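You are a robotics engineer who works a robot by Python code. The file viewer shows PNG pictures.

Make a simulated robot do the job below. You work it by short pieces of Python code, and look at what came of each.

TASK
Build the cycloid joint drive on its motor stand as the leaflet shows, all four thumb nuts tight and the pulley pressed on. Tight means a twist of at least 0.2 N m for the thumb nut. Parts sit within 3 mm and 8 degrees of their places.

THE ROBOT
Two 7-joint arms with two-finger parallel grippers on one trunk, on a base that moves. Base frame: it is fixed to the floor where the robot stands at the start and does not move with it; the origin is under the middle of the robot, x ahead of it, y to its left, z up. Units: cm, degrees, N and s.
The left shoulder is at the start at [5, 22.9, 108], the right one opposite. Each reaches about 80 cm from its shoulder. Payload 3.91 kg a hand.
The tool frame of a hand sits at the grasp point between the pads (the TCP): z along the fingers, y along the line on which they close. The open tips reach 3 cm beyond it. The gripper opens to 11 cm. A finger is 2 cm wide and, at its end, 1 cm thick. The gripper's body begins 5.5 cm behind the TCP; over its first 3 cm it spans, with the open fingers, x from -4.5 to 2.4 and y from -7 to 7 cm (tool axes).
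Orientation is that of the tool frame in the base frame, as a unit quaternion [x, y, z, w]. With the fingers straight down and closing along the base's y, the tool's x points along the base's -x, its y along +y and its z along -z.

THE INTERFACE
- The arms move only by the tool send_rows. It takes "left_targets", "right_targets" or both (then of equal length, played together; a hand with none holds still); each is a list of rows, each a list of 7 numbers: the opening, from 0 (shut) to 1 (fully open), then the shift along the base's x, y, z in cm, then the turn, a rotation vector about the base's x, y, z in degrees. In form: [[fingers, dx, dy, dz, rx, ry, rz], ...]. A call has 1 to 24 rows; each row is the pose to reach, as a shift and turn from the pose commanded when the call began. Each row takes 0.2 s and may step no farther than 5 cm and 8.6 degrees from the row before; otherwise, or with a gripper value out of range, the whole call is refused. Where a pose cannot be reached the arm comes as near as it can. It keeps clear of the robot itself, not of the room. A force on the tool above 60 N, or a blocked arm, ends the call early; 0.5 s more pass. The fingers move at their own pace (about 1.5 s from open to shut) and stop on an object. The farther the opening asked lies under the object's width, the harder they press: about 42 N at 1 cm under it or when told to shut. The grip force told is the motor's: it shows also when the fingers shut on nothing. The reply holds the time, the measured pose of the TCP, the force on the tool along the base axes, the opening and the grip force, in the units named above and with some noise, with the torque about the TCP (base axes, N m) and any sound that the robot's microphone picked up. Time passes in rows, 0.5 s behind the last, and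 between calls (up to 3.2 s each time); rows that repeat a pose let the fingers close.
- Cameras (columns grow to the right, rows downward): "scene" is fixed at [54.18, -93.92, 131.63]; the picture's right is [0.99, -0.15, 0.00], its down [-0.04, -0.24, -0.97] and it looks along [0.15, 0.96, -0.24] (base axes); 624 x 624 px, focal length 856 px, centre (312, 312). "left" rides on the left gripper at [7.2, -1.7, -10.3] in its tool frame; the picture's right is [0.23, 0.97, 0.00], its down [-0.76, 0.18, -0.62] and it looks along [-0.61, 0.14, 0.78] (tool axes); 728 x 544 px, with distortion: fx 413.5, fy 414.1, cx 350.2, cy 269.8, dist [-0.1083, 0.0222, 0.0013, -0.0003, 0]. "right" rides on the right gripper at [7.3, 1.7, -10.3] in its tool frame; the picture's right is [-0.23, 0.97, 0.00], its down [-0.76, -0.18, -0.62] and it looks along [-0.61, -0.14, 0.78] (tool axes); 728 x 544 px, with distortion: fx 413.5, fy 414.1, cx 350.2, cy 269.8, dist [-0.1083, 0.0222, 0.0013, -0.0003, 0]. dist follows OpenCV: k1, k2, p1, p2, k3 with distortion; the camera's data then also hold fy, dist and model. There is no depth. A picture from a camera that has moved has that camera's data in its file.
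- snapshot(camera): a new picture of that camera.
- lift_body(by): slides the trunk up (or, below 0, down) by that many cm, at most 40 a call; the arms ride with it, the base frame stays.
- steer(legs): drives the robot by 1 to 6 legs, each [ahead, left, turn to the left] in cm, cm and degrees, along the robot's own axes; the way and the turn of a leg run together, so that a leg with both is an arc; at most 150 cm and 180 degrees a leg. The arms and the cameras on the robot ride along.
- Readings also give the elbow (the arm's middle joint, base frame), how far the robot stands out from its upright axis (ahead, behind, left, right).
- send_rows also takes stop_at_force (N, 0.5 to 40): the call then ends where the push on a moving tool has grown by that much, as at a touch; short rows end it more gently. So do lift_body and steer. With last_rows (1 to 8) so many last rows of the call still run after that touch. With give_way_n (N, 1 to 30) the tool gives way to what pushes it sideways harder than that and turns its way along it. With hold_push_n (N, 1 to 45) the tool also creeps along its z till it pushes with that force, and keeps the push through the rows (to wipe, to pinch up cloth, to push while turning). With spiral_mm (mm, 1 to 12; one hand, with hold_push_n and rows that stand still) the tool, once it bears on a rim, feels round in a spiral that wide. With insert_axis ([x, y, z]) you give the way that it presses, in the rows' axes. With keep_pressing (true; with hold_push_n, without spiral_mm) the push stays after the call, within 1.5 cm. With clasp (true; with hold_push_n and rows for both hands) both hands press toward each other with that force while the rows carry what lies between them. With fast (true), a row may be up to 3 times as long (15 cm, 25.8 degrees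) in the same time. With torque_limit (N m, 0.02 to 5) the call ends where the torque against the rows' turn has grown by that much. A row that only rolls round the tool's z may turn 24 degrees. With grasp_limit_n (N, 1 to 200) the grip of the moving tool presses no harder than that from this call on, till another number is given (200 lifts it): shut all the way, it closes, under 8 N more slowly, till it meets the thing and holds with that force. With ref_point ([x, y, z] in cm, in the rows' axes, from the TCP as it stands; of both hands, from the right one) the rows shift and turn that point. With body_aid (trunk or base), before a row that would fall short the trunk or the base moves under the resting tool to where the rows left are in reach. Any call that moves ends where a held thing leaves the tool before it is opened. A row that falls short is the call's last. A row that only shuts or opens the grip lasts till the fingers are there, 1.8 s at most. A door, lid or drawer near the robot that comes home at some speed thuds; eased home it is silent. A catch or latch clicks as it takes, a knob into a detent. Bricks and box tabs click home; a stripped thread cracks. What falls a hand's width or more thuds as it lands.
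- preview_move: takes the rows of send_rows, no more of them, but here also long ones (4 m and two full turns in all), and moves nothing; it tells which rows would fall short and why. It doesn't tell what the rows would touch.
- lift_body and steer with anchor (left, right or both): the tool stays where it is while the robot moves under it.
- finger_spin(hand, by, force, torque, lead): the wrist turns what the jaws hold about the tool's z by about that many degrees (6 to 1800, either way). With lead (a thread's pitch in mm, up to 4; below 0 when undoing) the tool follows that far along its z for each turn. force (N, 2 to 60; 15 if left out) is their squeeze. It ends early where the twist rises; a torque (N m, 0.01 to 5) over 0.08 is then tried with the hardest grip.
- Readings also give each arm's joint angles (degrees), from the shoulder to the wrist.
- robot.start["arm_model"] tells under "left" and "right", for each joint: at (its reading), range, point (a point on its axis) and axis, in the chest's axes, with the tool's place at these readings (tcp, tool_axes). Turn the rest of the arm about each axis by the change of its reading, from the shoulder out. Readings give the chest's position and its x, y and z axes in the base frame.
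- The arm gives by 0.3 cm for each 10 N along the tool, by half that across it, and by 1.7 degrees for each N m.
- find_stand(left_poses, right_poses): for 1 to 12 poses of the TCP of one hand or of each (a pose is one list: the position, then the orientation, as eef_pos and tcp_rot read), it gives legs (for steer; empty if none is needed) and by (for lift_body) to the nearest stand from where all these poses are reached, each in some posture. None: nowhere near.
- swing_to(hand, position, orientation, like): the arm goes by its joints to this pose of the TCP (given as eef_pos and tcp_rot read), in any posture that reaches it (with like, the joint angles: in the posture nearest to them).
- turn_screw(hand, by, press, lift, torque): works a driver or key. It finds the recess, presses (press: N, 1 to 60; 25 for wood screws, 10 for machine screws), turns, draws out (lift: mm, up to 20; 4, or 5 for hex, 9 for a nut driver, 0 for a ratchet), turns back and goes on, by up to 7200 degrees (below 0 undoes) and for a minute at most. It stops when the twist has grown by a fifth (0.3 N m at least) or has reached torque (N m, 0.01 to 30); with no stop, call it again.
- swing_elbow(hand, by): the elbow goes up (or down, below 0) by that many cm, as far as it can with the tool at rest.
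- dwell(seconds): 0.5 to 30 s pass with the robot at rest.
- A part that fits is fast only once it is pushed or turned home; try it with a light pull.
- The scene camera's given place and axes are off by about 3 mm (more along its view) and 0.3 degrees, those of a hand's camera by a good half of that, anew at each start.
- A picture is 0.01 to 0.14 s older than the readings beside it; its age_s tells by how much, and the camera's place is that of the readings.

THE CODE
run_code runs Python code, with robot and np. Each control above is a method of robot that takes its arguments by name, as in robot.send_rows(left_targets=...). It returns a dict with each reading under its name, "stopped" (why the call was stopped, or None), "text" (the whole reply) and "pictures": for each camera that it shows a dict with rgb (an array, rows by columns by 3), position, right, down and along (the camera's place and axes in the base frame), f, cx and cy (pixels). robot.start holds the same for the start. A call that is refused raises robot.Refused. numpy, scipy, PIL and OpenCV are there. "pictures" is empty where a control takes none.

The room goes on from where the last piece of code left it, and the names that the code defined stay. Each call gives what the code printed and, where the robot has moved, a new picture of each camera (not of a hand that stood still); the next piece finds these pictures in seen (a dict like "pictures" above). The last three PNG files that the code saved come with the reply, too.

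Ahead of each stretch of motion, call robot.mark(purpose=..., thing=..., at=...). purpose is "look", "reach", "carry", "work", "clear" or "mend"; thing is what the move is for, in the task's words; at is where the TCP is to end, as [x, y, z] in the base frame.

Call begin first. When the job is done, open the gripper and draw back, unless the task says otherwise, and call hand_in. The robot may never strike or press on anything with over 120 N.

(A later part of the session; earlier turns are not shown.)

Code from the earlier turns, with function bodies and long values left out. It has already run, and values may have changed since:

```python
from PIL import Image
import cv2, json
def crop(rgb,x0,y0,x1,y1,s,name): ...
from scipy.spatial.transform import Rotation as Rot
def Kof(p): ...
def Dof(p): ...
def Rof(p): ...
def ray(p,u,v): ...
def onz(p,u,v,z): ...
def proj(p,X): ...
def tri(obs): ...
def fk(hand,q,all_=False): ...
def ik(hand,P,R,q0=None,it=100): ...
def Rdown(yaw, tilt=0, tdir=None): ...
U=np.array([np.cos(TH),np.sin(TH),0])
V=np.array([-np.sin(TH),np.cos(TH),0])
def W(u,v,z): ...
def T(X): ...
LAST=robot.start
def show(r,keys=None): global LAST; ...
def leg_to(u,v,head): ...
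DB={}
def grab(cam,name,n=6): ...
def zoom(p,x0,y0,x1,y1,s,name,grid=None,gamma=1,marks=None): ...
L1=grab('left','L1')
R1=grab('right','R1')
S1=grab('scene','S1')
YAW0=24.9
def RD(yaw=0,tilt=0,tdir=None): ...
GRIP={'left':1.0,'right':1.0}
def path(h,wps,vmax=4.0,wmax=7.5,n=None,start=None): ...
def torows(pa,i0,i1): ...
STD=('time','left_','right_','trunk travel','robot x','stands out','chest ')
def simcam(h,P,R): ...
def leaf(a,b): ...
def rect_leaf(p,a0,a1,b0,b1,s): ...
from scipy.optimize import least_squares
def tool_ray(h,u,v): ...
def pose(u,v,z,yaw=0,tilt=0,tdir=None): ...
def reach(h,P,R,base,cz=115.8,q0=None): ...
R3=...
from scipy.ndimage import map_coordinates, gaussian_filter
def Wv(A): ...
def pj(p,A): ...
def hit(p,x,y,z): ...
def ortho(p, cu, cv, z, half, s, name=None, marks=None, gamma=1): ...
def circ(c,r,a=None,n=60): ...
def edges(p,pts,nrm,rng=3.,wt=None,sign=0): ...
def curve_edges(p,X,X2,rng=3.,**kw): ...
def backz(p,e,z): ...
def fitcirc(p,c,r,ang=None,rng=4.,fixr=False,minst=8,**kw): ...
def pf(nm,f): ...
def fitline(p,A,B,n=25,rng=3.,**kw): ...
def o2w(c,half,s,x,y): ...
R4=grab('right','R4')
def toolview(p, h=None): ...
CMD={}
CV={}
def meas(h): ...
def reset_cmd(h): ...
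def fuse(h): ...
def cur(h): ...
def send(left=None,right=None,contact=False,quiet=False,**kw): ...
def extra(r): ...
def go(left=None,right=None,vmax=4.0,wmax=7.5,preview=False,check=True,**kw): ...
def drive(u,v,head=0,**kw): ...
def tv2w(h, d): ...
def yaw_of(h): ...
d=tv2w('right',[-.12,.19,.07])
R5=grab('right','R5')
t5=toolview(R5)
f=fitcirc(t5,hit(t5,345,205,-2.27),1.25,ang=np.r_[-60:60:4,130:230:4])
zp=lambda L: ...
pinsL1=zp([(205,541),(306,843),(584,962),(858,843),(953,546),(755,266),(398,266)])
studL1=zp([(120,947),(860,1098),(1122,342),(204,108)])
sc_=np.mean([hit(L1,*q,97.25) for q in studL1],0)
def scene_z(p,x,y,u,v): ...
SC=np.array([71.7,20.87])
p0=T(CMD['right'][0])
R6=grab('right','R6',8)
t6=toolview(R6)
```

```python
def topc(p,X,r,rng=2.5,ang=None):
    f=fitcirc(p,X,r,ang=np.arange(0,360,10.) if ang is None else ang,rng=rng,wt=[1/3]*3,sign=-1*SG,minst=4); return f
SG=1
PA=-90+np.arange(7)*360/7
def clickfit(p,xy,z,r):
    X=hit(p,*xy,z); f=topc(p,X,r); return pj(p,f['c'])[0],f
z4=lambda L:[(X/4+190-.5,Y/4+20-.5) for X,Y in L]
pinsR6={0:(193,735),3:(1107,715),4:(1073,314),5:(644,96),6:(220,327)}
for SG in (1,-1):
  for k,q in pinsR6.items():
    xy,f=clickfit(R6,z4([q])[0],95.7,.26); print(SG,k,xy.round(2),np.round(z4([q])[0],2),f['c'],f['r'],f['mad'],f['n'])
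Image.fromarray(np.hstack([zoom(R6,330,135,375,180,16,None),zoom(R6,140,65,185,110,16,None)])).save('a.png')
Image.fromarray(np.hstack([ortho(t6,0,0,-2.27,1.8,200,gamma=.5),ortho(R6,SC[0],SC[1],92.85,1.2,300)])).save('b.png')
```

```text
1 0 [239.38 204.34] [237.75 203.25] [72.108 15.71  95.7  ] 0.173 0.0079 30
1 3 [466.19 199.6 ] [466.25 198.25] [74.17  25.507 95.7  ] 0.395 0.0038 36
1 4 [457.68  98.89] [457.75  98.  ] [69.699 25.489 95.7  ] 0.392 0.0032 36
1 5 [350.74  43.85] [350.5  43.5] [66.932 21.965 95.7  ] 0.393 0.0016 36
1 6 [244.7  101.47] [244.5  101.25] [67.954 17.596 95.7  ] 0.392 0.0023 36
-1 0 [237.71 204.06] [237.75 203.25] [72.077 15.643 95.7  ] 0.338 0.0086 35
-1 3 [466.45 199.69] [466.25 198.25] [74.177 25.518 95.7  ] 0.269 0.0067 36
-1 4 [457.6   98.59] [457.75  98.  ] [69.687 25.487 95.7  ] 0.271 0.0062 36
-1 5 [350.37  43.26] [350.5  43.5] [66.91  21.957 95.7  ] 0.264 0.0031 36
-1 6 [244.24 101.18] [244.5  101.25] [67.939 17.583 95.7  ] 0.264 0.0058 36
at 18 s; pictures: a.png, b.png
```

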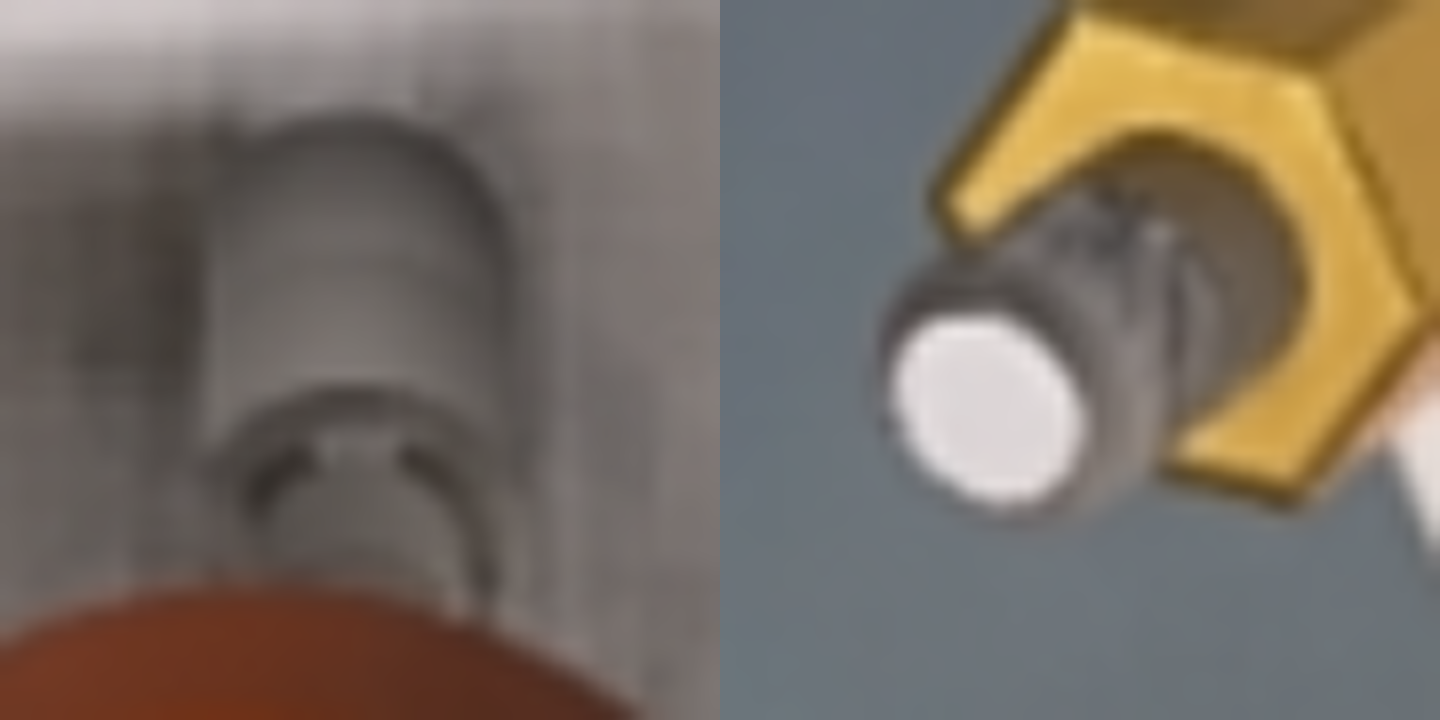

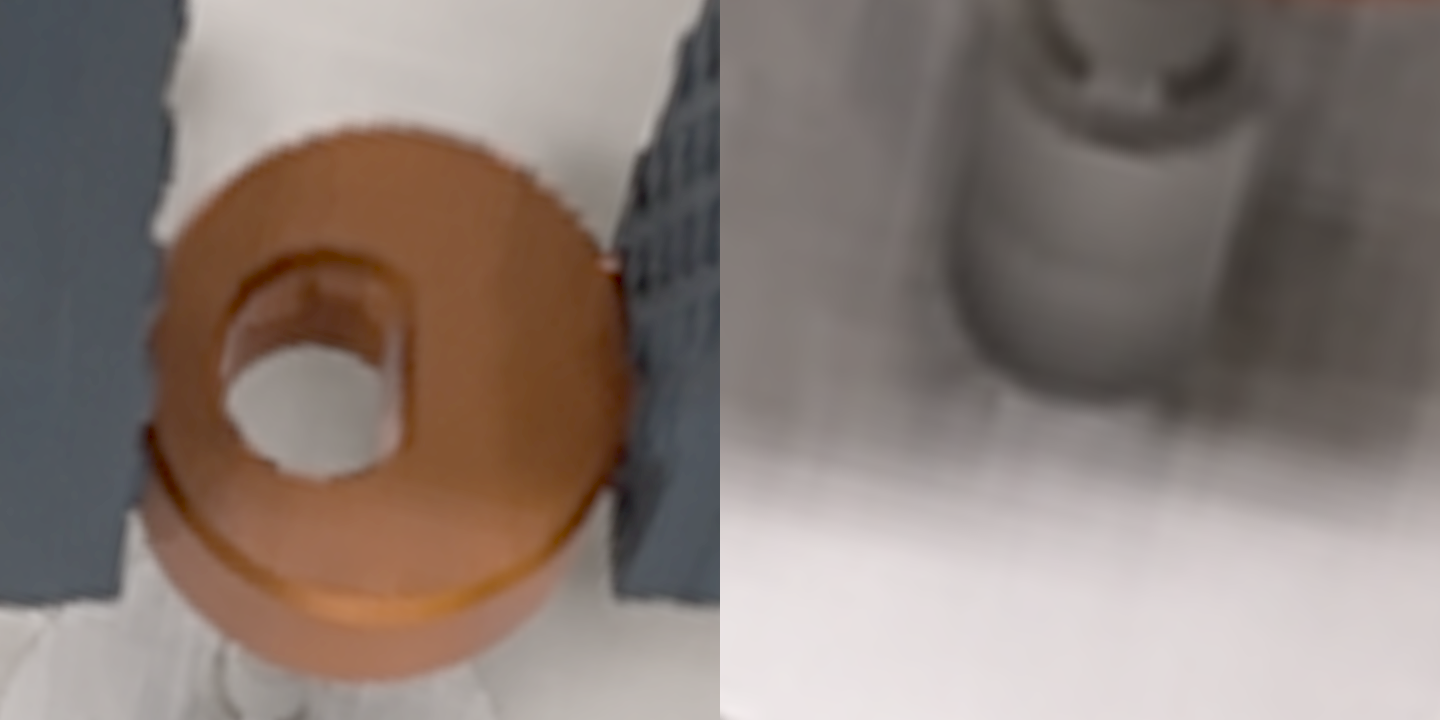

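```python
SG=-1
SM=dict(Rp=5.2,a=5.53,hp=95.7,hs=97.25)
SA=[(1,-1),(1,1),(-1,1),(-1,-1)]
def smodel(c,yaw,m=None):
    m=m or SM; out={}
    for k in range(7):
        a=np.radians(PA[k]+yaw); out['p%d'%k]=np.array([c[0]+m['Rp']*np.cos(a),c[1]+m['Rp']*np.sin(a),m['hp']+c[2]])
    cs,sn=np.cos(np.radians(yaw)),np.sin(np.radians(yaw))
    for k,(i,j) in enumerate(SA): out['s%d'%k]=np.array([c[0]+m['a']*(i*cs-j*sn),c[1]+m['a']*(i*sn+j*cs),m['hs']+c[2]])
    return out
OBS={'L1':{},'R6':{}}
for k,q in enumerate(pinsL1): xy,f=clickfit(L1,q,95.7,.265); OBS['L1']['p%d'%k]=xy; print(k,(xy-q).round(2),f['r'],f['mad'])
for k,q in enumerate(studL1): xy,f=clickfit(L1,q,97.25,.21); OBS['L1']['s%d'%k]=xy; print(k,(xy-q).round(2),f['r'],f['mad'])
for k,q in pinsR6.items():
    xy,f=clickfit(R6,z4([q])[0],95.7,.265); OBS['R6']['p%d'%k]=xy
OBS['R6'].pop('p0')
for k,q in {'s3':(156.3,90.2),'s1':(497,274)}.items(): xy,f=clickfit(R6,q,97.25,.21); OBS['R6'][k]=xy; print(k,(xy-q).round(2),f['r'],f['mad'])
def pert(p,x):
    q={k:p[k] for k in p if k not in('last',)}; R=Rot.from_rotvec(np.radians(x[3:6])).as_matrix()@Rof(p)
    q.update(position=p['position']+x[:3],right=R[:,0],down=R[:,1],along=R[:,2]); return q
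def joint(names):
    def res(x):
        m=dict(Rp=x[3],a=x[4],hp=x[5],hs=x[6]); M=smodel([x[0],x[1],0],x[2],m); o=[]
        for i,n in enumerate(names):
            d=x[7+6*i:13+6*i]; q=pert(DB[n],d); ks=list(OBS[n])
            o+=list(((pj(q,[M[k] for k in ks])-np.array([OBS[n][k] for k in ks]))/.25).ravel())+list(d[:3]/.14)+list(d[3:]/.22)
        return np.array(o)
    so=least_squares(res,np.r_[71.7,20.87,0,5.2,5.53,95.7,97.25,np.zeros(6*len(names))],loss='soft_l1')
    cov=np.linalg.inv(so.jac.T@so.jac); print(so.x[:7].round(3),np.sqrt(np.diag(cov))[:7].round(3)); print(so.x[7:].reshape(-1,6).round(2)); print('rms',np.sqrt(np.mean(so.fun**2))); return so
so=joint(['L1','R6'])
f=fitcirc(t6,[0,-.14,-2.35],1.3,ang=np.r_[-55:55:4],rng=2); pf('cam far',f)
f=fitcirc(t6,[-.05,-.14,-2.95],1.3,ang=np.r_[135:225:4],rng=2); pf('cam near bottom',f)
fl=fitline(t6,[-.35,-.25,-2.27],[.3,-.25,-2.27],rng=1.2); pf('flat',fl)
```

```text
0 [0.11 0.57] 0.244 0.0047
1 [ 0.07 -0.21] 0.245 0.0037
2 [-0.04 -0.02] 0.265 0.0083
3 [0.12 0.25] 0.249 0.0054
4 [0.24 0.33] 0.255 0.0046
5 [0.16 0.28] 0.265 0.002
6 [-0.06 -0.08] 0.266 0.0024
0 [-0.24  0.87] 0.203 0.0112
1 [0.3  0.79] 0.195 0.0031
2 [0.54 0.15] 0.203 0.0044
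3 [0.46 0.2 ] 0.197 0.005
s3 [-0.01 -0.16] 0.197 0.0023
s1 [0.63 0.23] 0.177 0.0051
[71.92  20.893  0.327  5.204  5.588 95.608 97.149] [0.207 0.125 0.165 0.084 0.09  0.367 0.343]
[[ 0.12 -0.    0.    0.12 -0.01  0.04]
 [-0.12  0.   -0.    0.09 -0.06 -0.05]]
rms 0.47398416189755793
cam far {'c': array([-0.029, -0.134, -2.35 ]), 'r': np.float64(1.261), 'mad': 0.0044, 'n': 28}
cam near bottom {'c': array([-0.043, -0.124, -2.95 ]), 'r': np.float64(1.267), 'mad': 0.0019, 'n': 23}
flat {'A': array([-0.35 , -0.196, -2.27 ]), 'B': array([ 0.3  , -0.211, -2.27 ]), 'ang': -1.29, 'mad': 0.004}
at 18 s; pictures: none, as the robot has not moved
```

```python
SM=dict(Rp=5.2,a=5.59,hp=95.6,hs=97.14)
ST=dict(c=np.array([71.9,20.89,0.]),yaw=.3)
def cmdview(p,h=None):
    h=h or p['cam']; q=simcam(h,*CMD[h]); q['rgb']=p['rgb']; q['f32']=p['f32']; q['cam']=h; return q
def standfit(q,use,c0=None,show_=None,rng=4.,rotprior=.15):
    c=np.array(ST['c'] if c0 is None else c0,float); yaw=ST['yaw']; x=np.r_[c,yaw,0,0]
    def M_(x):
        M=smodel(x[:3],x[3]); c0_=np.array([x[0],x[1],95.6+x[2]]); R=Rot.from_rotvec(np.radians([x[4],x[5],0])).as_matrix()
        return {k:c0_+R@(v-c0_) for k,v in M.items()}
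    for it in range(3):
        M=M_(x); ob={}; wt={}
        for k in use:
            r0=.262 if k[0]=='p' else .197; uv=pj(q,M[k])[0]
            if not(8<uv[0]<720 and 7<uv[1]<400): continue
            try:
                X=M[k].copy()
                if it==0:
                    best=None
                    for du in np.arange(-.3,.31,.05):
                        for dv in np.arange(-.3,.31,.05):
                            a=pj(q,circ(X+[du,dv,0],r0*.72,n=16)); b=pj(q,circ(X+[du,dv,0],r0*1.25,n=16)); g=q['f32'].mean(-1) if best is None else g
                            s=np.percentile(map_coordinates(g,a.T[::-1],order=1)-map_coordinates(g,b.T[::-1],order=1),30)
                            if best is None or s>best[0]: best=(s,du,dv)
                    X+=[best[1],best[2],0]
                f=topc(q,X,r0,rng=1.5)
                if f['n']>=24 and abs(f['r']-r0)<.04: ob[k]=pj(q,f['c'])[0]; wt[k]=.15+30*f['mad']
            except Exception as e: pass
        ks=list(ob)
        def res(x):
            M=M_(x); return np.r_[((pj(q,[M[k] for k in ks])-np.array([ob[k] for k in ks]))/np.array([wt[k] for k in ks])[:,None]).ravel(),x[4:6]/rotprior,(x[2]-c[2])/.3,(x[3]-yaw)/2]
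        so=least_squares(res,x,loss='cauchy',f_scale=2); x=so.x
    M=M_(x); rs={k:(pj(q,M[k])[0]-ob[k]).round(1).tolist() for k in ks}
    print('stand',x[:3].round(3),'yaw',x[3].round(2),'tilt',x[4:].round(2),rs)
    return dict(c=x[:3],yaw=x[3],M=M)
def inhand(h,d): return T(CMD[h][0]+tv2w(h,d))
q=cmdview(R6); sf=standfit(q,['p0','p3','p4','p5','p6','s1','s3'])
HOLE=np.array([-.04,-.13+.30,-3.07])
hw=inhand('right',HOLE); print(hw,T(CMD['right'][0]),yaw_of('right'))
def place_at(h,d,target,yaw,tilt=0,tdir=None):
    R=RD(yaw,tilt,tdir); return Wv(target)-R@np.array([-d[0],d[1],-d[2]]),R
tg=place_at('right',HOLE,[sf['c'][0],sf['c'][1],95.55+sf['c'][2]],1.0)
r=go(right=[tg],vmax=2)
R7=grab('right','R7'); q=cmdview(R7); sf=standfit(q,['p0','p3','p4','p5','p6','s1','s3'],sf['c']); print(inhand('right',HOLE))
ortho(toolview(R7),0,0,-3.07,1.8,200,'a.png',gamma=.6)
```

```text
stand [7.2023e+01 2.0662e+01 4.9000e-02] yaw 0.46 tilt [-0.03  0.05] {'p0': [0.4, -0.0], 'p3': [0.1, -0.0], 'p4': [-0.0, -0.1], 'p5': [-0.1, 0.1], 'p6': [0.2, 0.1], 's3': [-0.1, -0.1]}
[71.69143332 20.79100212 98.33035527] [ 71.72321883  20.61303888 101.4       ] 0.030044785291775334
right uvz [72.04 20.49 98.75] xyz [56.72, 48.92, 98.75] F [-1.7, 0.4, 3.0] M [0.03, 0.06, -0.01] w 2.48 gf 25.6 q [97.9, -4.1, -94.5, 87.5, -82.0, 85.1, -89.8]
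t 19.3 stopped None base [28.04, 22.97, 24.9] chest [28.01, 23.19, 115.82]
stand [72.008 20.777 -0.109] yaw 0.51 tilt [-0.02 -0.04] {'p0': [0.7, -0.2], 'p3': [-0.1, 0.0], 'p4': [-0.1, -0.1], 'p5': [0.1, 0.2], 'p6': [0.2, 0.2], 's3': [-0.2, -0.0]}
[72.01809243 20.66575758 95.6296393 ]
at 19 s; pictures: scene, right, a.png
```

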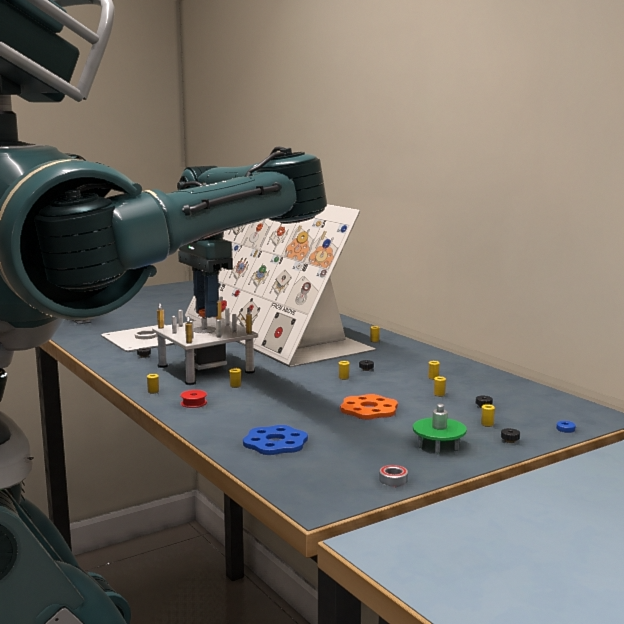

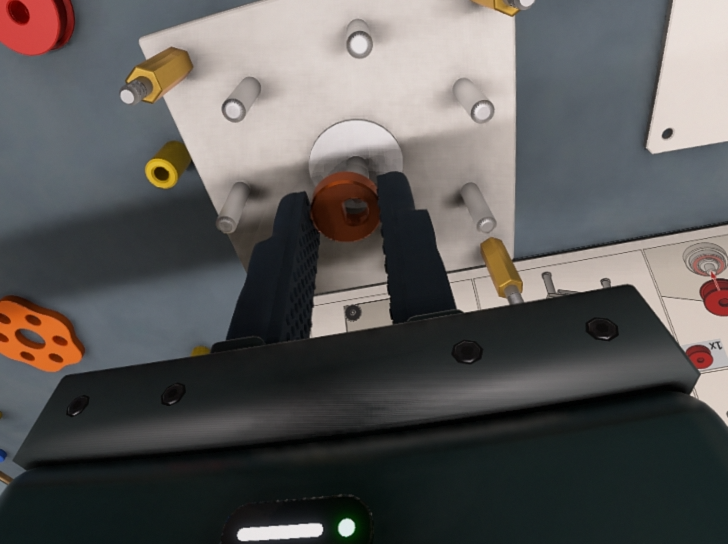

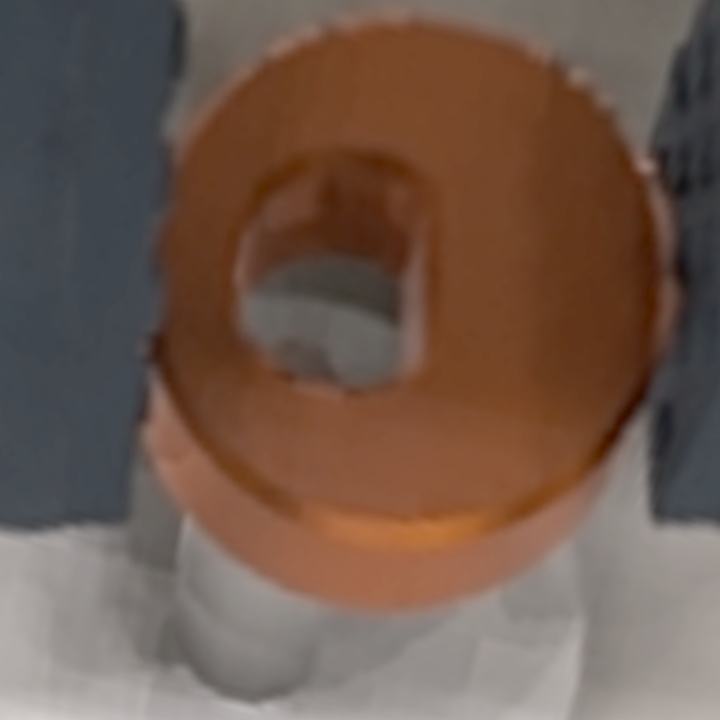

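```python
R8=grab('right','R8'); q=cmdview(R8); sf=standfit(q,['p0','p3','p4','p5','p6','s1','s3'],sf['c']); print(inhand('right',HOLE))
print(T(R7['position']),T(R8['position']),T(q['position']))
r=robot.dwell(seconds=.5); show(r)
R8=grab('right','R8'); q=cmdview(R8); sf=standfit(q,['p0','p3','p4','p5','p6','s1','s3'],sf['c']); print(T(R8['position']))
```

```text
stand [72.007 20.776 -0.11 ] yaw 0.51 tilt [-0.01 -0.03] {'p0': [0.8, -0.2], 'p3': [-0.1, 0.0], 'p4': [-0.1, -0.1], 'p5': [0.1, 0.2], 'p6': [0.2, 0.1], 's3': [-0.1, -0.0]}
[72.01809243 20.66575758 95.6296393 ]
[ 64.80686343  22.14224363 109.27      ] [ 64.80686343  22.14224363 109.27      ] [ 64.74842779  22.07290973 108.99392749]
left uvz [64.07 63.69 98.75] xyz [31.3, 84.75, 98.75] F [-0.8, 0.0, -0.3] M [-0.01, -0.01, -0.01] w 6.01 gf 0.1 q [86.9, 104.8, -84.0, 106.4, 91.7, -92.5, 11.7]
right uvz [72.04 20.49 98.75] xyz [56.72, 48.92, 98.75] F [-3.0, 0.1, 3.1] M [0.05, 0.08, 0.0] w 2.48 gf 25.1 q [97.9, -4.1, -94.5, 87.5, -81.9, 85.1, -89.8]
t 19.8 stopped None base [28.05, 22.97, 24.9] chest [28.03, 23.19, 115.81]
stand [72.009 20.775 -0.107] yaw 0.51 tilt [ 0.01 -0.05] {'p0': [0.8, -0.2], 'p3': [-0.1, -0.1], 'p4': [-0.1, -0.1], 'p5': [0.1, 0.1], 'p6': [0.2, 0.1], 's3': [-0.1, -0.0]}
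[ 64.81593387  22.13803327 109.27      ]
at 20 s; pictures: scene
```

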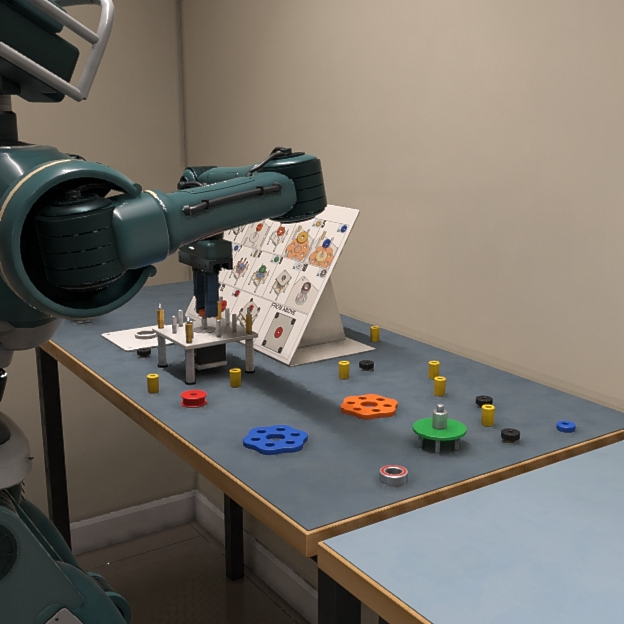

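```python
R8=grab('right','R8',24); S8=grab('scene','S8',16)
def stretch(im,lo=1,hi=99):
    a,b=np.percentile(im,[lo,hi]); return np.clip((im.astype(float)-a)/(b-a)*255,0,255).astype(np.uint8)
def zoomf(p,x0,y0,x1,y1,s,lo=1,hi=99):
    return stretch(cv2.resize(p['f32'][y0:y1,x0:x1],None,fx=s,fy=s,interpolation=cv2.INTER_CUBIC),lo,hi)
Image.fromarray(np.hstack([zoomf(R8,338,190,374,226,20),zoomf(R8,340,145,376,181,20)])).save('a.png')
Image.fromarray(np.hstack([zoomf(S8,184,295,224,340,18),zoomf(S1,184,295,224,340,18)])).save('b.png')
Image.fromarray(np.hstack([zoomf(L1,322,100,352,132,24),zoomf(DB['L2'],492,150,530,182,24)])).save('c.png')
```

```text
at 20 s; pictures: a.png, b.png, c.png
```

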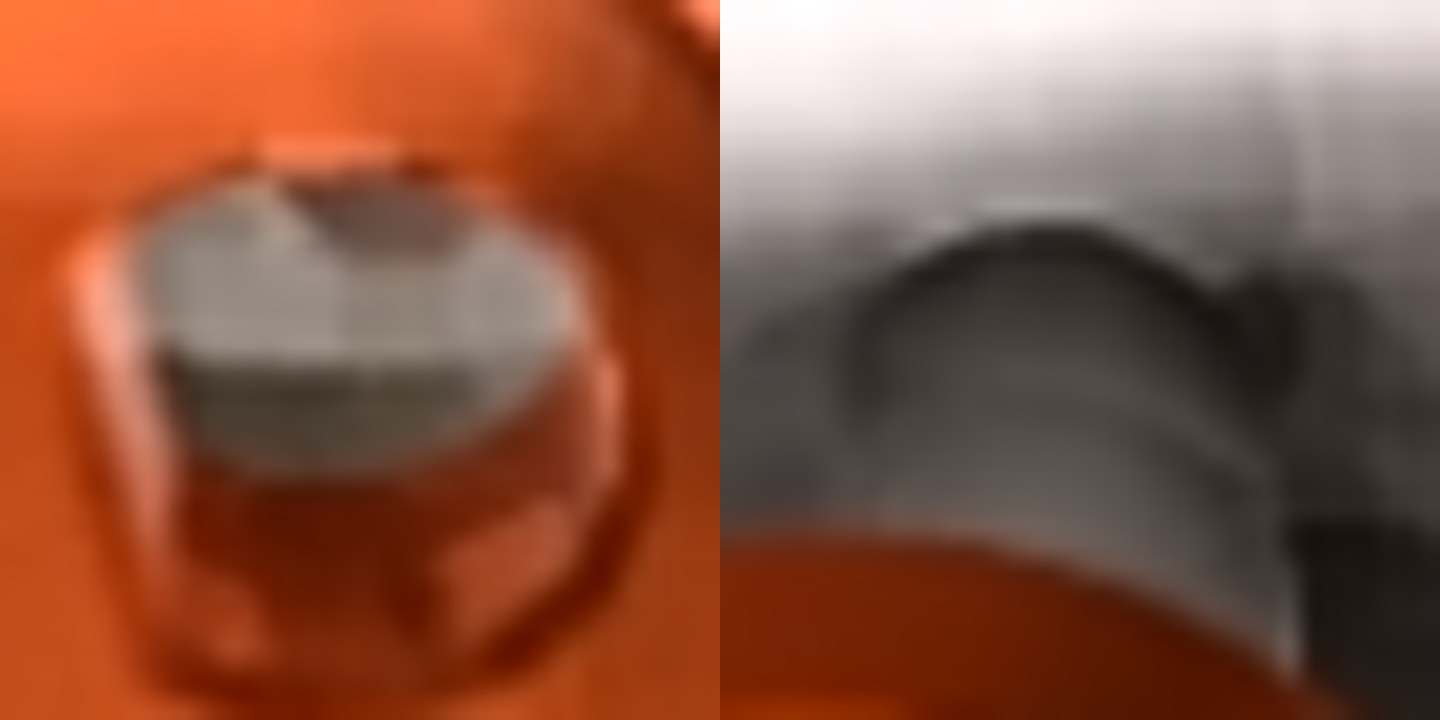

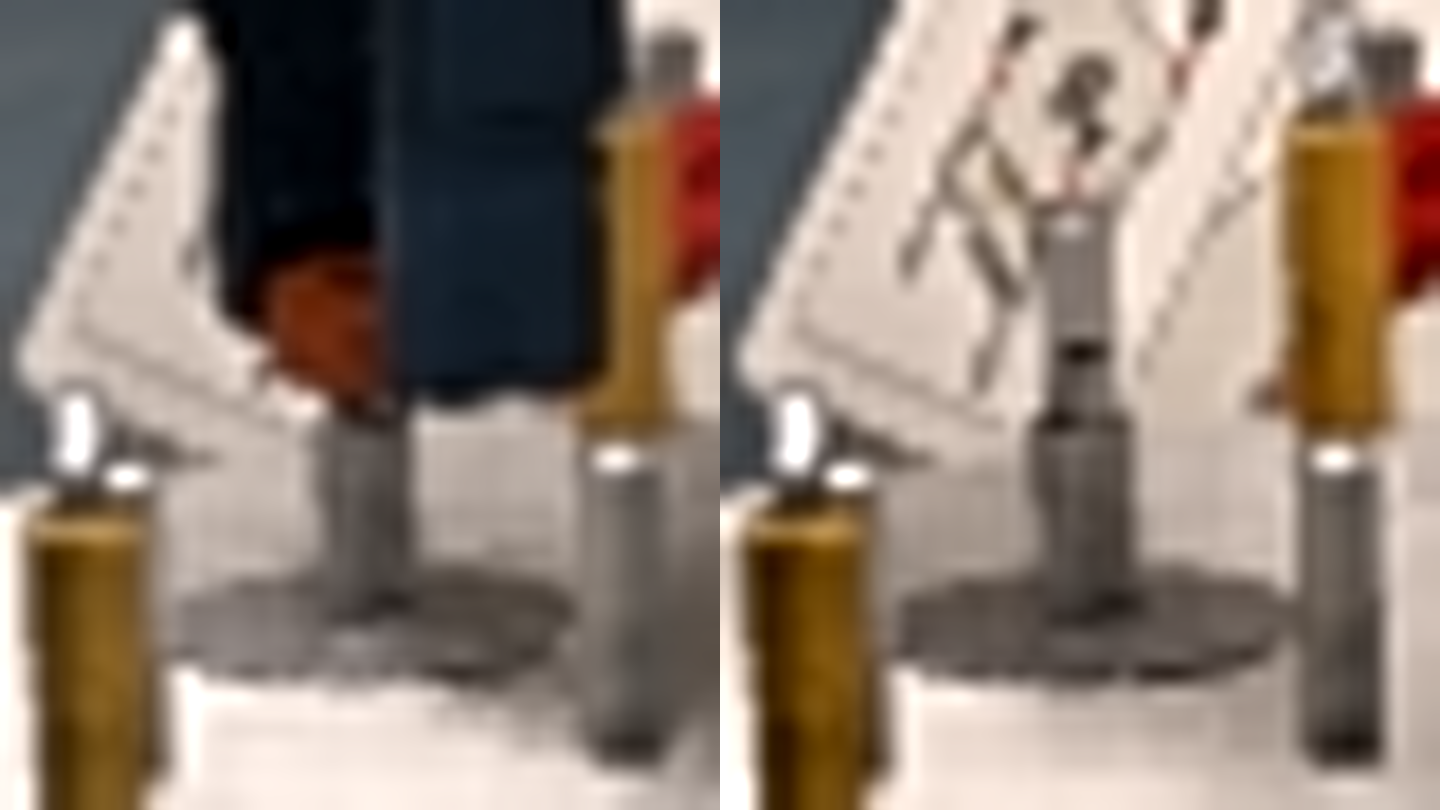

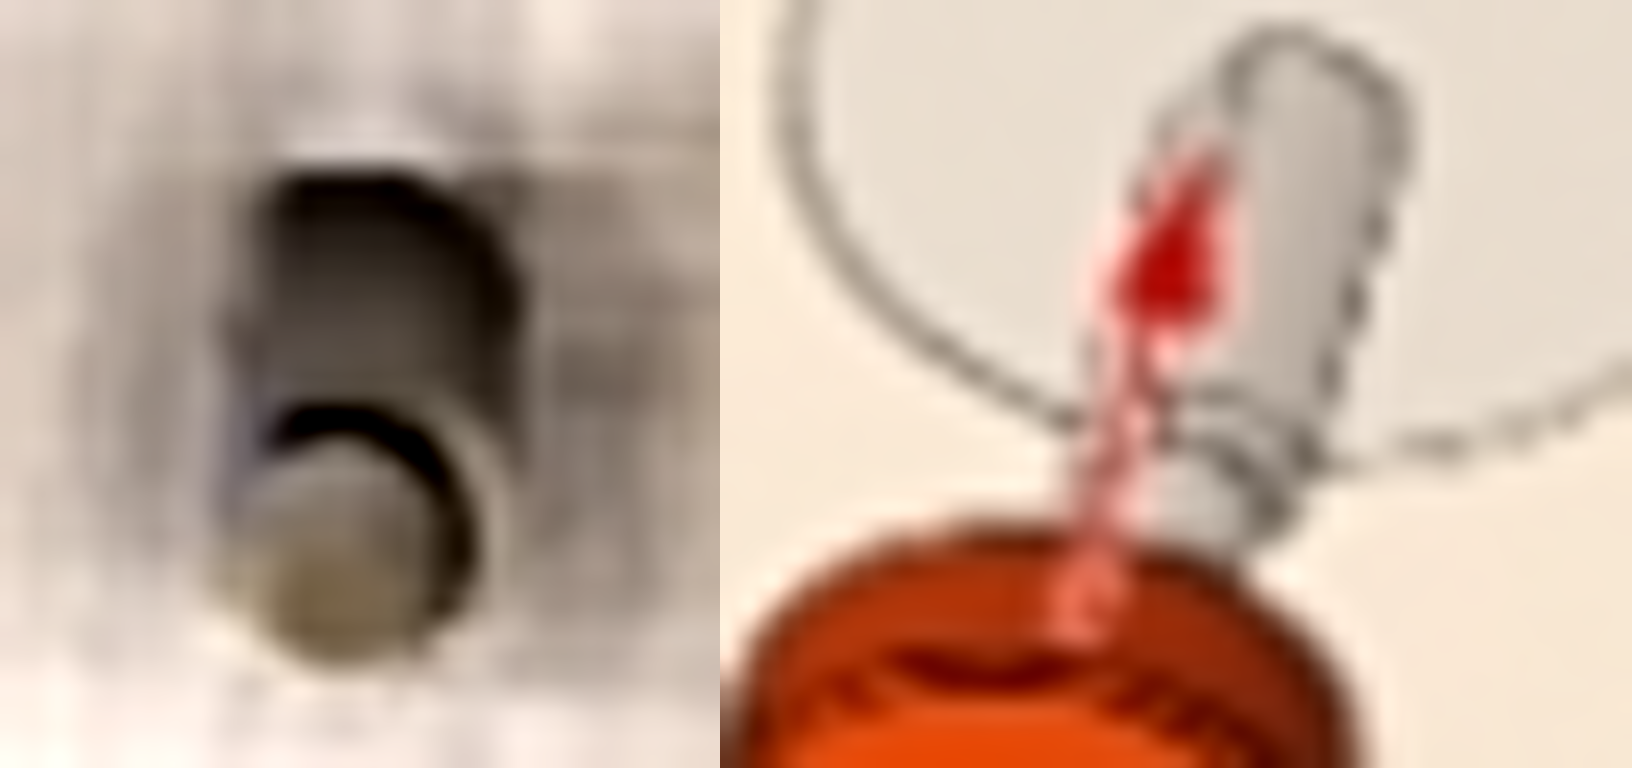

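```python
od=hit(R1,425,159.5,86.8); bd=hit(R3,677,75,86.8); print(od,bd)
Image.fromarray(np.hstack([ortho(R1,*od,5.5,50),ortho(R6,*od,5.5,50),ortho(R3,*od,5.5,50)])).save('a.png')
Image.fromarray(np.hstack([ortho(R1,*bd,5.5,50),ortho(R3,*bd,5.5,50),ortho(R4,*bd,5.5,50)])).save('b.png')
```

```text
[ 83.481718  -10.5190395  86.8      ] [ 65.19690745 -13.97134849  86.8       ]
at 20 s; pictures: a.png, b.png
```

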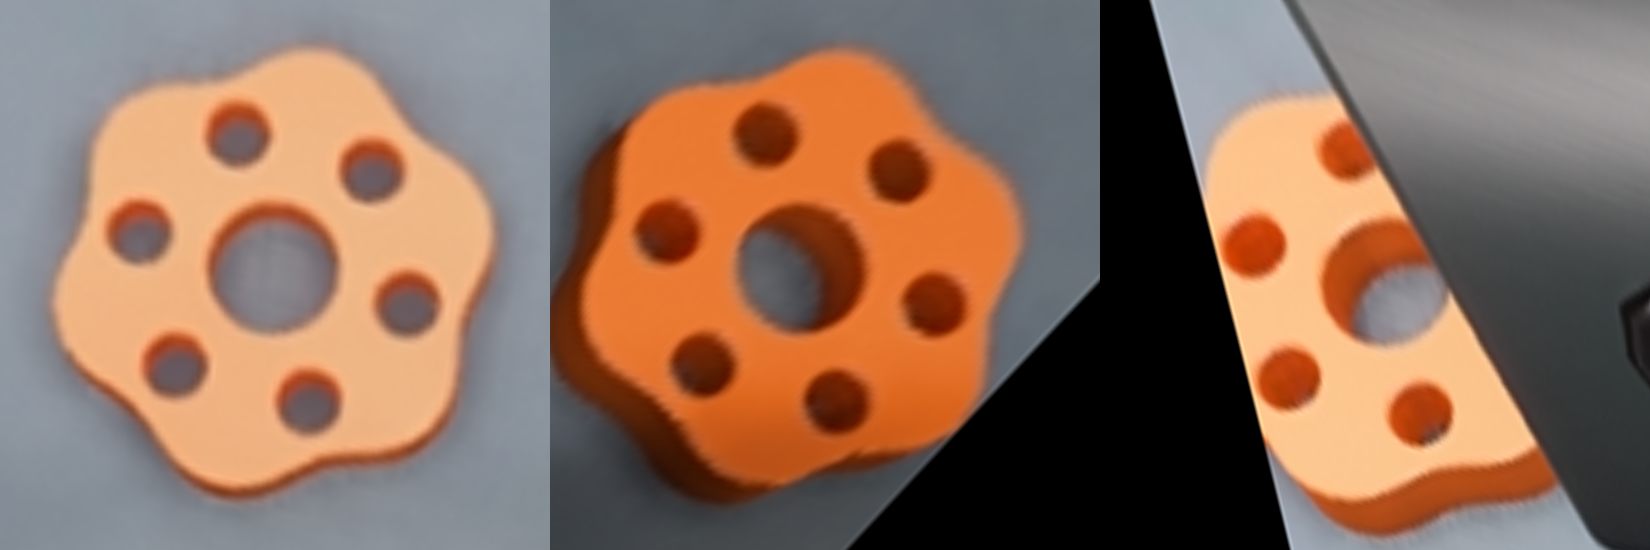

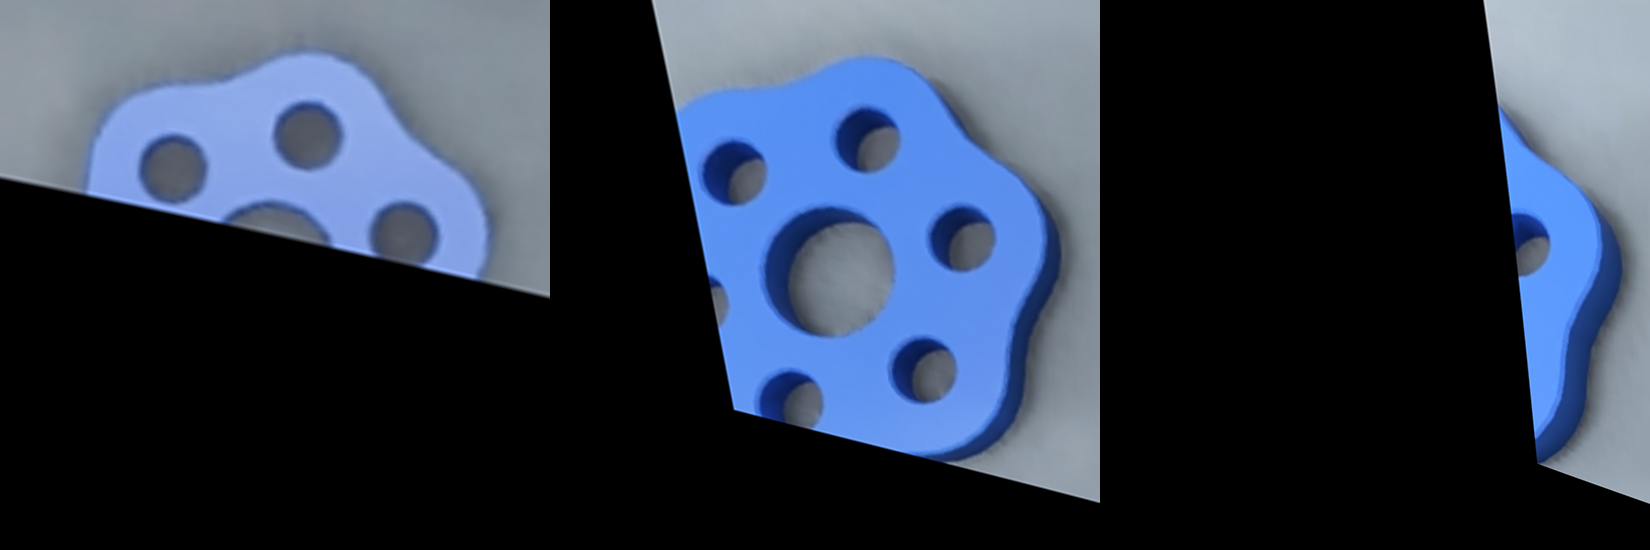

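```python
def addobs(name,key,c,r,ang=None,rng=3.,verbose=False,**kw):
    p=DB[name]; f=fitcirc(p,c,r,ang=ang,rng=rng,**kw); OBS.setdefault(name,{})[key]=pj(p,f['c'])[0]
    if verbose: print(name,key,f['c'],f['r'],f['mad'],f['n'])
    return f
OD=np.array([83.62,-10.47,86.5]); BD=np.array([65.3,-13.9,86.5])
def holes(c,a0,R=2.8): return [np.array([c[0]+R*np.cos(np.radians(a0+60*k)),c[1]+R*np.sin(np.radians(a0+60*k)),c[2]]) for k in range(6)]
for n,ks in (('R1',range(6)),('R6',range(6)),('R8',range(6)),('R3',[2,3])):
    for k in ks: addobs(n,'oh%d'%k,holes(OD,15)[k],.65,verbose=n!='R8',rng=2.5,wt=[.4,.6,0],sign=-1)
for n,ks in (('R1',[0,1]),('R3',[0,1,4,5])):
    for k in ks: addobs(n,'bh%d'%k,holes(BD,-15)[k],.66,verbose=True,rng=2.5,wt=[0,.3,.7],sign=-1)
for n,xy in (('R1',(208.3,97.7)),('R3',(344,272))):
    addobs(n,'bear',hit(DB[n],*xy,87.),1.45,verbose=True,rng=1.5,wt=[0,.5,.5],sign=1)
for n,xy in (('R1',(622,18.5)),('R6',(176,162.5)),('R8',(161,173)),('L1',(207,66))):
    addobs(n,'r2',hit(DB[n],*xy,88.4),.48,verbose=True,rng=2,wt=[.5,.5,0],sign=-1)
```

```text
R1 oh0 [86.433 -9.755 86.5  ] 0.648 0.0056 72
R1 oh1 [84.473 -7.77  86.5  ] 0.65 0.0078 72
R1 oh2 [81.784 -8.487 86.5  ] 0.649 0.0055 72
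R1 oh3 [ 81.045 -11.177  86.5  ] 0.652 0.0055 72
R1 oh4 [ 83.019 -13.166  86.5  ] 0.656 0.0047 72
R1 oh5 [ 85.699 -12.447  86.5  ] 0.647 0.0063 72
R6 oh0 [86.542 -9.716 86.5  ] 0.642 0.0105 72
R6 oh1 [84.58  -7.728 86.5  ] 0.643 0.0075 72
R6 oh2 [81.889 -8.444 86.5  ] 0.642 0.0077 72
R6 oh3 [ 81.142 -11.156  86.5  ] 0.648 0.0099 72
R6 oh4 [ 83.108 -13.128  86.5  ] 0.64 0.0072 72
R6 oh5 [ 85.803 -12.414  86.5  ] 0.633 0.0109 72
R3 oh2 [81.773 -8.517 86.5  ] 0.631 0.0118 72
R3 oh3 [ 81.05  -11.195  86.5  ] 0.641 0.0115 72
R1 bh0 [ 68.009 -14.636  86.5  ] 0.688 0.0048 72
R1 bh1 [ 67.336 -11.922  86.5  ] 0.692 0.0048 72
R3 bh0 [ 68.052 -14.635  86.5  ] 0.648 0.0042 72
R3 bh1 [ 67.384 -11.932  86.5  ] 0.647 0.0051 72
R3 bh4 [ 63.376 -15.789  86.5  ] 0.654 0.004 72
R3 bh5 [ 66.047 -16.566  86.5  ] 0.657 0.0058 72
R1 bear [ 71.067 -32.019  87.   ] 1.513 0.0487 72
R3 bear [ 71.36  -32.131  87.   ] 1.233 0.0059 72
R1 r2 [71.855  9.866 88.4  ] 0.417 0.0058 72
R6 r2 [71.988  9.915 88.4  ] 0.42 0.0055 72
R8 r2 [72.123  9.889 88.4  ] 0.422 0.0032 72
L1 r2 [71.767  9.968 88.4  ] 0.43 0.0088 72
at 20 s; pictures: none, as the robot has not moved
```

```python
TIP={'right':3.3,'left':3.2}; ZT=85.7
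def slide(h,d0,dz,step=.35,stop=8,**kw):
    # small sideways shift d0 (table axes), then straight down by dz
    d=Wv(np.array(d0,float)); n=int(np.ceil(dz/step)); g=GRIP[h]
    rows=([[g,*d,0,0,0]] if np.linalg.norm(d)>.02 else [])+[[g,d[0],d[1],d[2]-dz*(i+1)/n,0,0,0] for i in range(n)]
    return send(**{h:rows},stop_at_force=stop,contact=True,**kw)
robot.mark(purpose='work',thing='orange cam',at=list(W(71.8,20.65,96.1)))
r=slide('right',[-.21,.16,0],3.1,stop=9)
R9=grab('right','R9'); q=cmdview(R9); sf=standfit(q,['p0','p3','p4','p5','p6','s1','s3'],sf['c'])
HOLE=np.array([.125,.135,-3.37]); print(inhand('right',HOLE))
ortho(toolview(R9),0,0,-2.57,2.4,160,'a.png',gamma=.6)
```

```text
right uvz [71.9  20.63 96.2 ] xyz [56.53, 48.98, 96.2] F [-0.6, -0.5, 1.2] M [0.02, 0.0, 0.02] w 2.48 gf 24.8 q [95.7, -4.7, -96.7, 87.7, -84.2, 83.1, -89.0]
t 22.5 stopped stopped in row 10 (right hand): the force on the tool changed by as much as was asked; the commanded pose now lies on the row's line, as far along as the tool got base [28.05, 22.97, 24.9] chest [28.05, 23.2, 115.8]
stand [72.045 20.785 -0.116] yaw 0.43 tilt [ 0.1 -0.1] {'p3': [-0.1, -0.5], 'p4': [0.0, -0.1], 'p5': [0.1, 0.3], 'p6': [0.3, -0.1], 's3': [-0.1, -0.0]}
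[72.03365919 20.75992912 92.8303939 ]
at 22 s; pictures: scene, right, a.png
```

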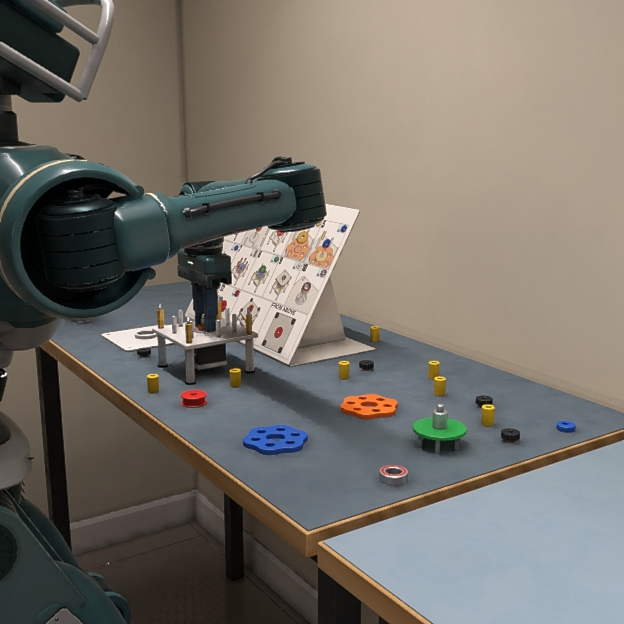

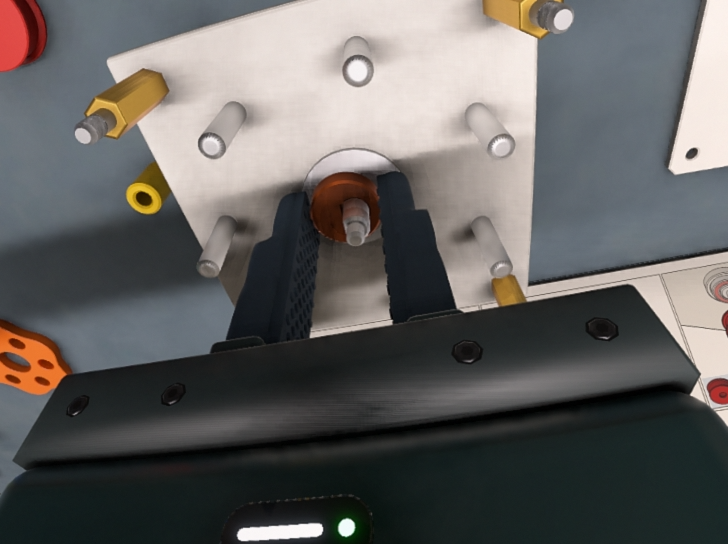

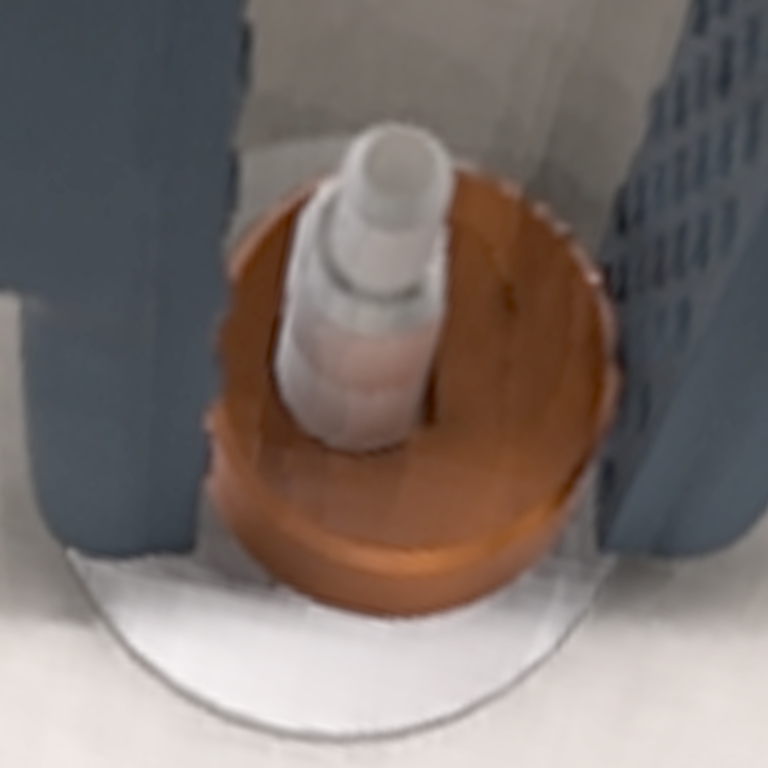

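```python
q=cmdview(R9); sf=standfit(q,['p3','p4','p5','p6','s2','s3'],sf['c'])
for z in (92.5,92.7,92.9):
    f=fitcirc(q,[sf['c'][0],sf['c'][1],z+sf['c'][2]],2.0,ang=np.r_[125:235:3],rng=4,wt=[1/3]*3,sign=-1); pf(z,f)
for nm in ('R6','L1'):
    q=DB[nm]; s_=standfit(q,['p%d'%k for k in range(7) if nm=='L1' or k>2]+['s1','s3'],[71.85,20.89,0])
    for z in (92.5,92.7,92.9):
        f=fitcirc(q,[s_['c'][0],s_['c'][1],z+s_['c'][2]],2.0,ang=np.r_[80:280:3] if nm=='R6' else None,rng=3,minst=3); pf(z,f)
```

```text
stand [72.043 20.79  -0.112] yaw 0.4 tilt [ 0.1  -0.01] {'p3': [-0.0, -0.5], 'p4': [0.2, 0.0], 'p5': [0.3, 0.3], 'p6': [0.4, -0.1], 's2': [-0.1, -0.0], 's3': [-0.1, -0.0]}
92.5 {'c': array([72.181, 20.755, 92.388]), 'r': np.float64(2.049), 'mad': 0.0022, 'n': 37}
92.7 {'c': array([72.073, 20.776, 92.588]), 'r': np.float64(2.02), 'mad': 0.0021, 'n': 37}
92.9 {'c': array([71.965, 20.797, 92.788]), 'r': np.float64(1.991), 'mad': 0.0021, 'n': 37}
stand [7.2006e+01 2.0835e+01 1.0000e-02] yaw 0.44 tilt [0.01 0.01] {'p3': [0.0, -0.1], 'p4': [-0.0, -0.1], 'p5': [-0.0, 0.1], 'p6': [0.2, 0.1], 's3': [-0.1, -0.1]}
92.5 {'c': array([72.155, 20.8  , 92.51 ]), 'r': np.float64(1.994), 'mad': 0.004, 'n': 67}
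92.7 {'c': array([72.073, 20.818, 92.71 ]), 'r': np.float64(1.973), 'mad': 0.0041, 'n': 67}
92.9 {'c': array([71.992, 20.835, 92.91 ]), 'r': np.float64(1.952), 'mad': 0.0039, 'n': 67}
stand [ 7.1777e+01  2.0886e+01 -1.6000e-02] yaw 0.29 tilt [-0.03 -0.02] {'p0': [0.0, -0.1], 'p1': [0.1, 0.0], 'p2': [0.1, -0.0], 'p3': [0.1, 0.3], 'p4': [-0.0, 0.1], 'p5': [-0.0, 0.0], 'p6': [-0.0, -0.1], 's1': [-0.1, -0.1], 's3': [-0.1, 0.0]}
92.5 {'c': array([71.96 , 20.922, 92.484]), 'r': np.float64(2.018), 'mad': 0.028, 'n': 72}
92.7 {'c': array([71.897, 20.914, 92.684]), 'r': np.float64(2.005), 'mad': 0.0278, 'n': 72}
92.9 {'c': array([71.768, 20.881, 92.884]), 'r': np.float64(2.052), 'mad': 0.016, 'n': 72}
at 22 s; pictures: none, as the robot has not moved
```

```python
FC={'right':np.array([.17,-.17]),'left':np.array([0.,0.])}
def og(w): return w/11.0
def release(h,w,**kw):
    return send(**{h:[[og(w),0,0,0,0,0,0]]},quiet=True,**kw)
robot.mark(purpose='clear',thing='orange cam',at=list(CMD['right'][0]+[0,0,6]))
release('right',3.5)
p0=T(CMD['right'][0])
OD=np.array([83.78,-10.45,86.5])
tg=place_at('right',[-.33,-.17,-2.65],OD,-45); g=T(tg[0]); print(g)
robot.mark(purpose='reach',thing='orange disc',at=list(tg[0]))
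r=go(right=[(W(p0[0],p0[1],100),RD(0),og(3.6)),(W(p0[0]+1,p0[1]-3,102.5),RD(-5),og(5)),(W(81,-4,100),RD(-35),og(10.4)),(W(g[0],g[1],93.5),RD(-45),og(10.4)),(tg[0],tg[1],og(10.4))])
R10=grab('right','R10'); t=toolview(R10)
ortho(t,0,0,-2.65,6.5,65,'a.png',gamma=.8)
```

```text
t 23.0 stopped None base [28.05, 22.97, 24.9] chest [28.06, 23.2, 115.8]
[ 84.13355339 -10.56313708  89.15      ]
right uvz [ 84.14 -10.71  89.14] xyz [80.83, 25.71, 89.14] F [0.1, -0.1, 0.3] M [-0.01, -0.04, -0.02] w 10.38 gf 0.1 q [88.7, 41.2, -102.7, 93.4, -91.8, 76.6, -82.6]
t 26.0 stopped None base [28.05, 22.97, 24.9] chest [28.05, 22.95, 115.98]
at 26 s; pictures: scene, right, a.png
```

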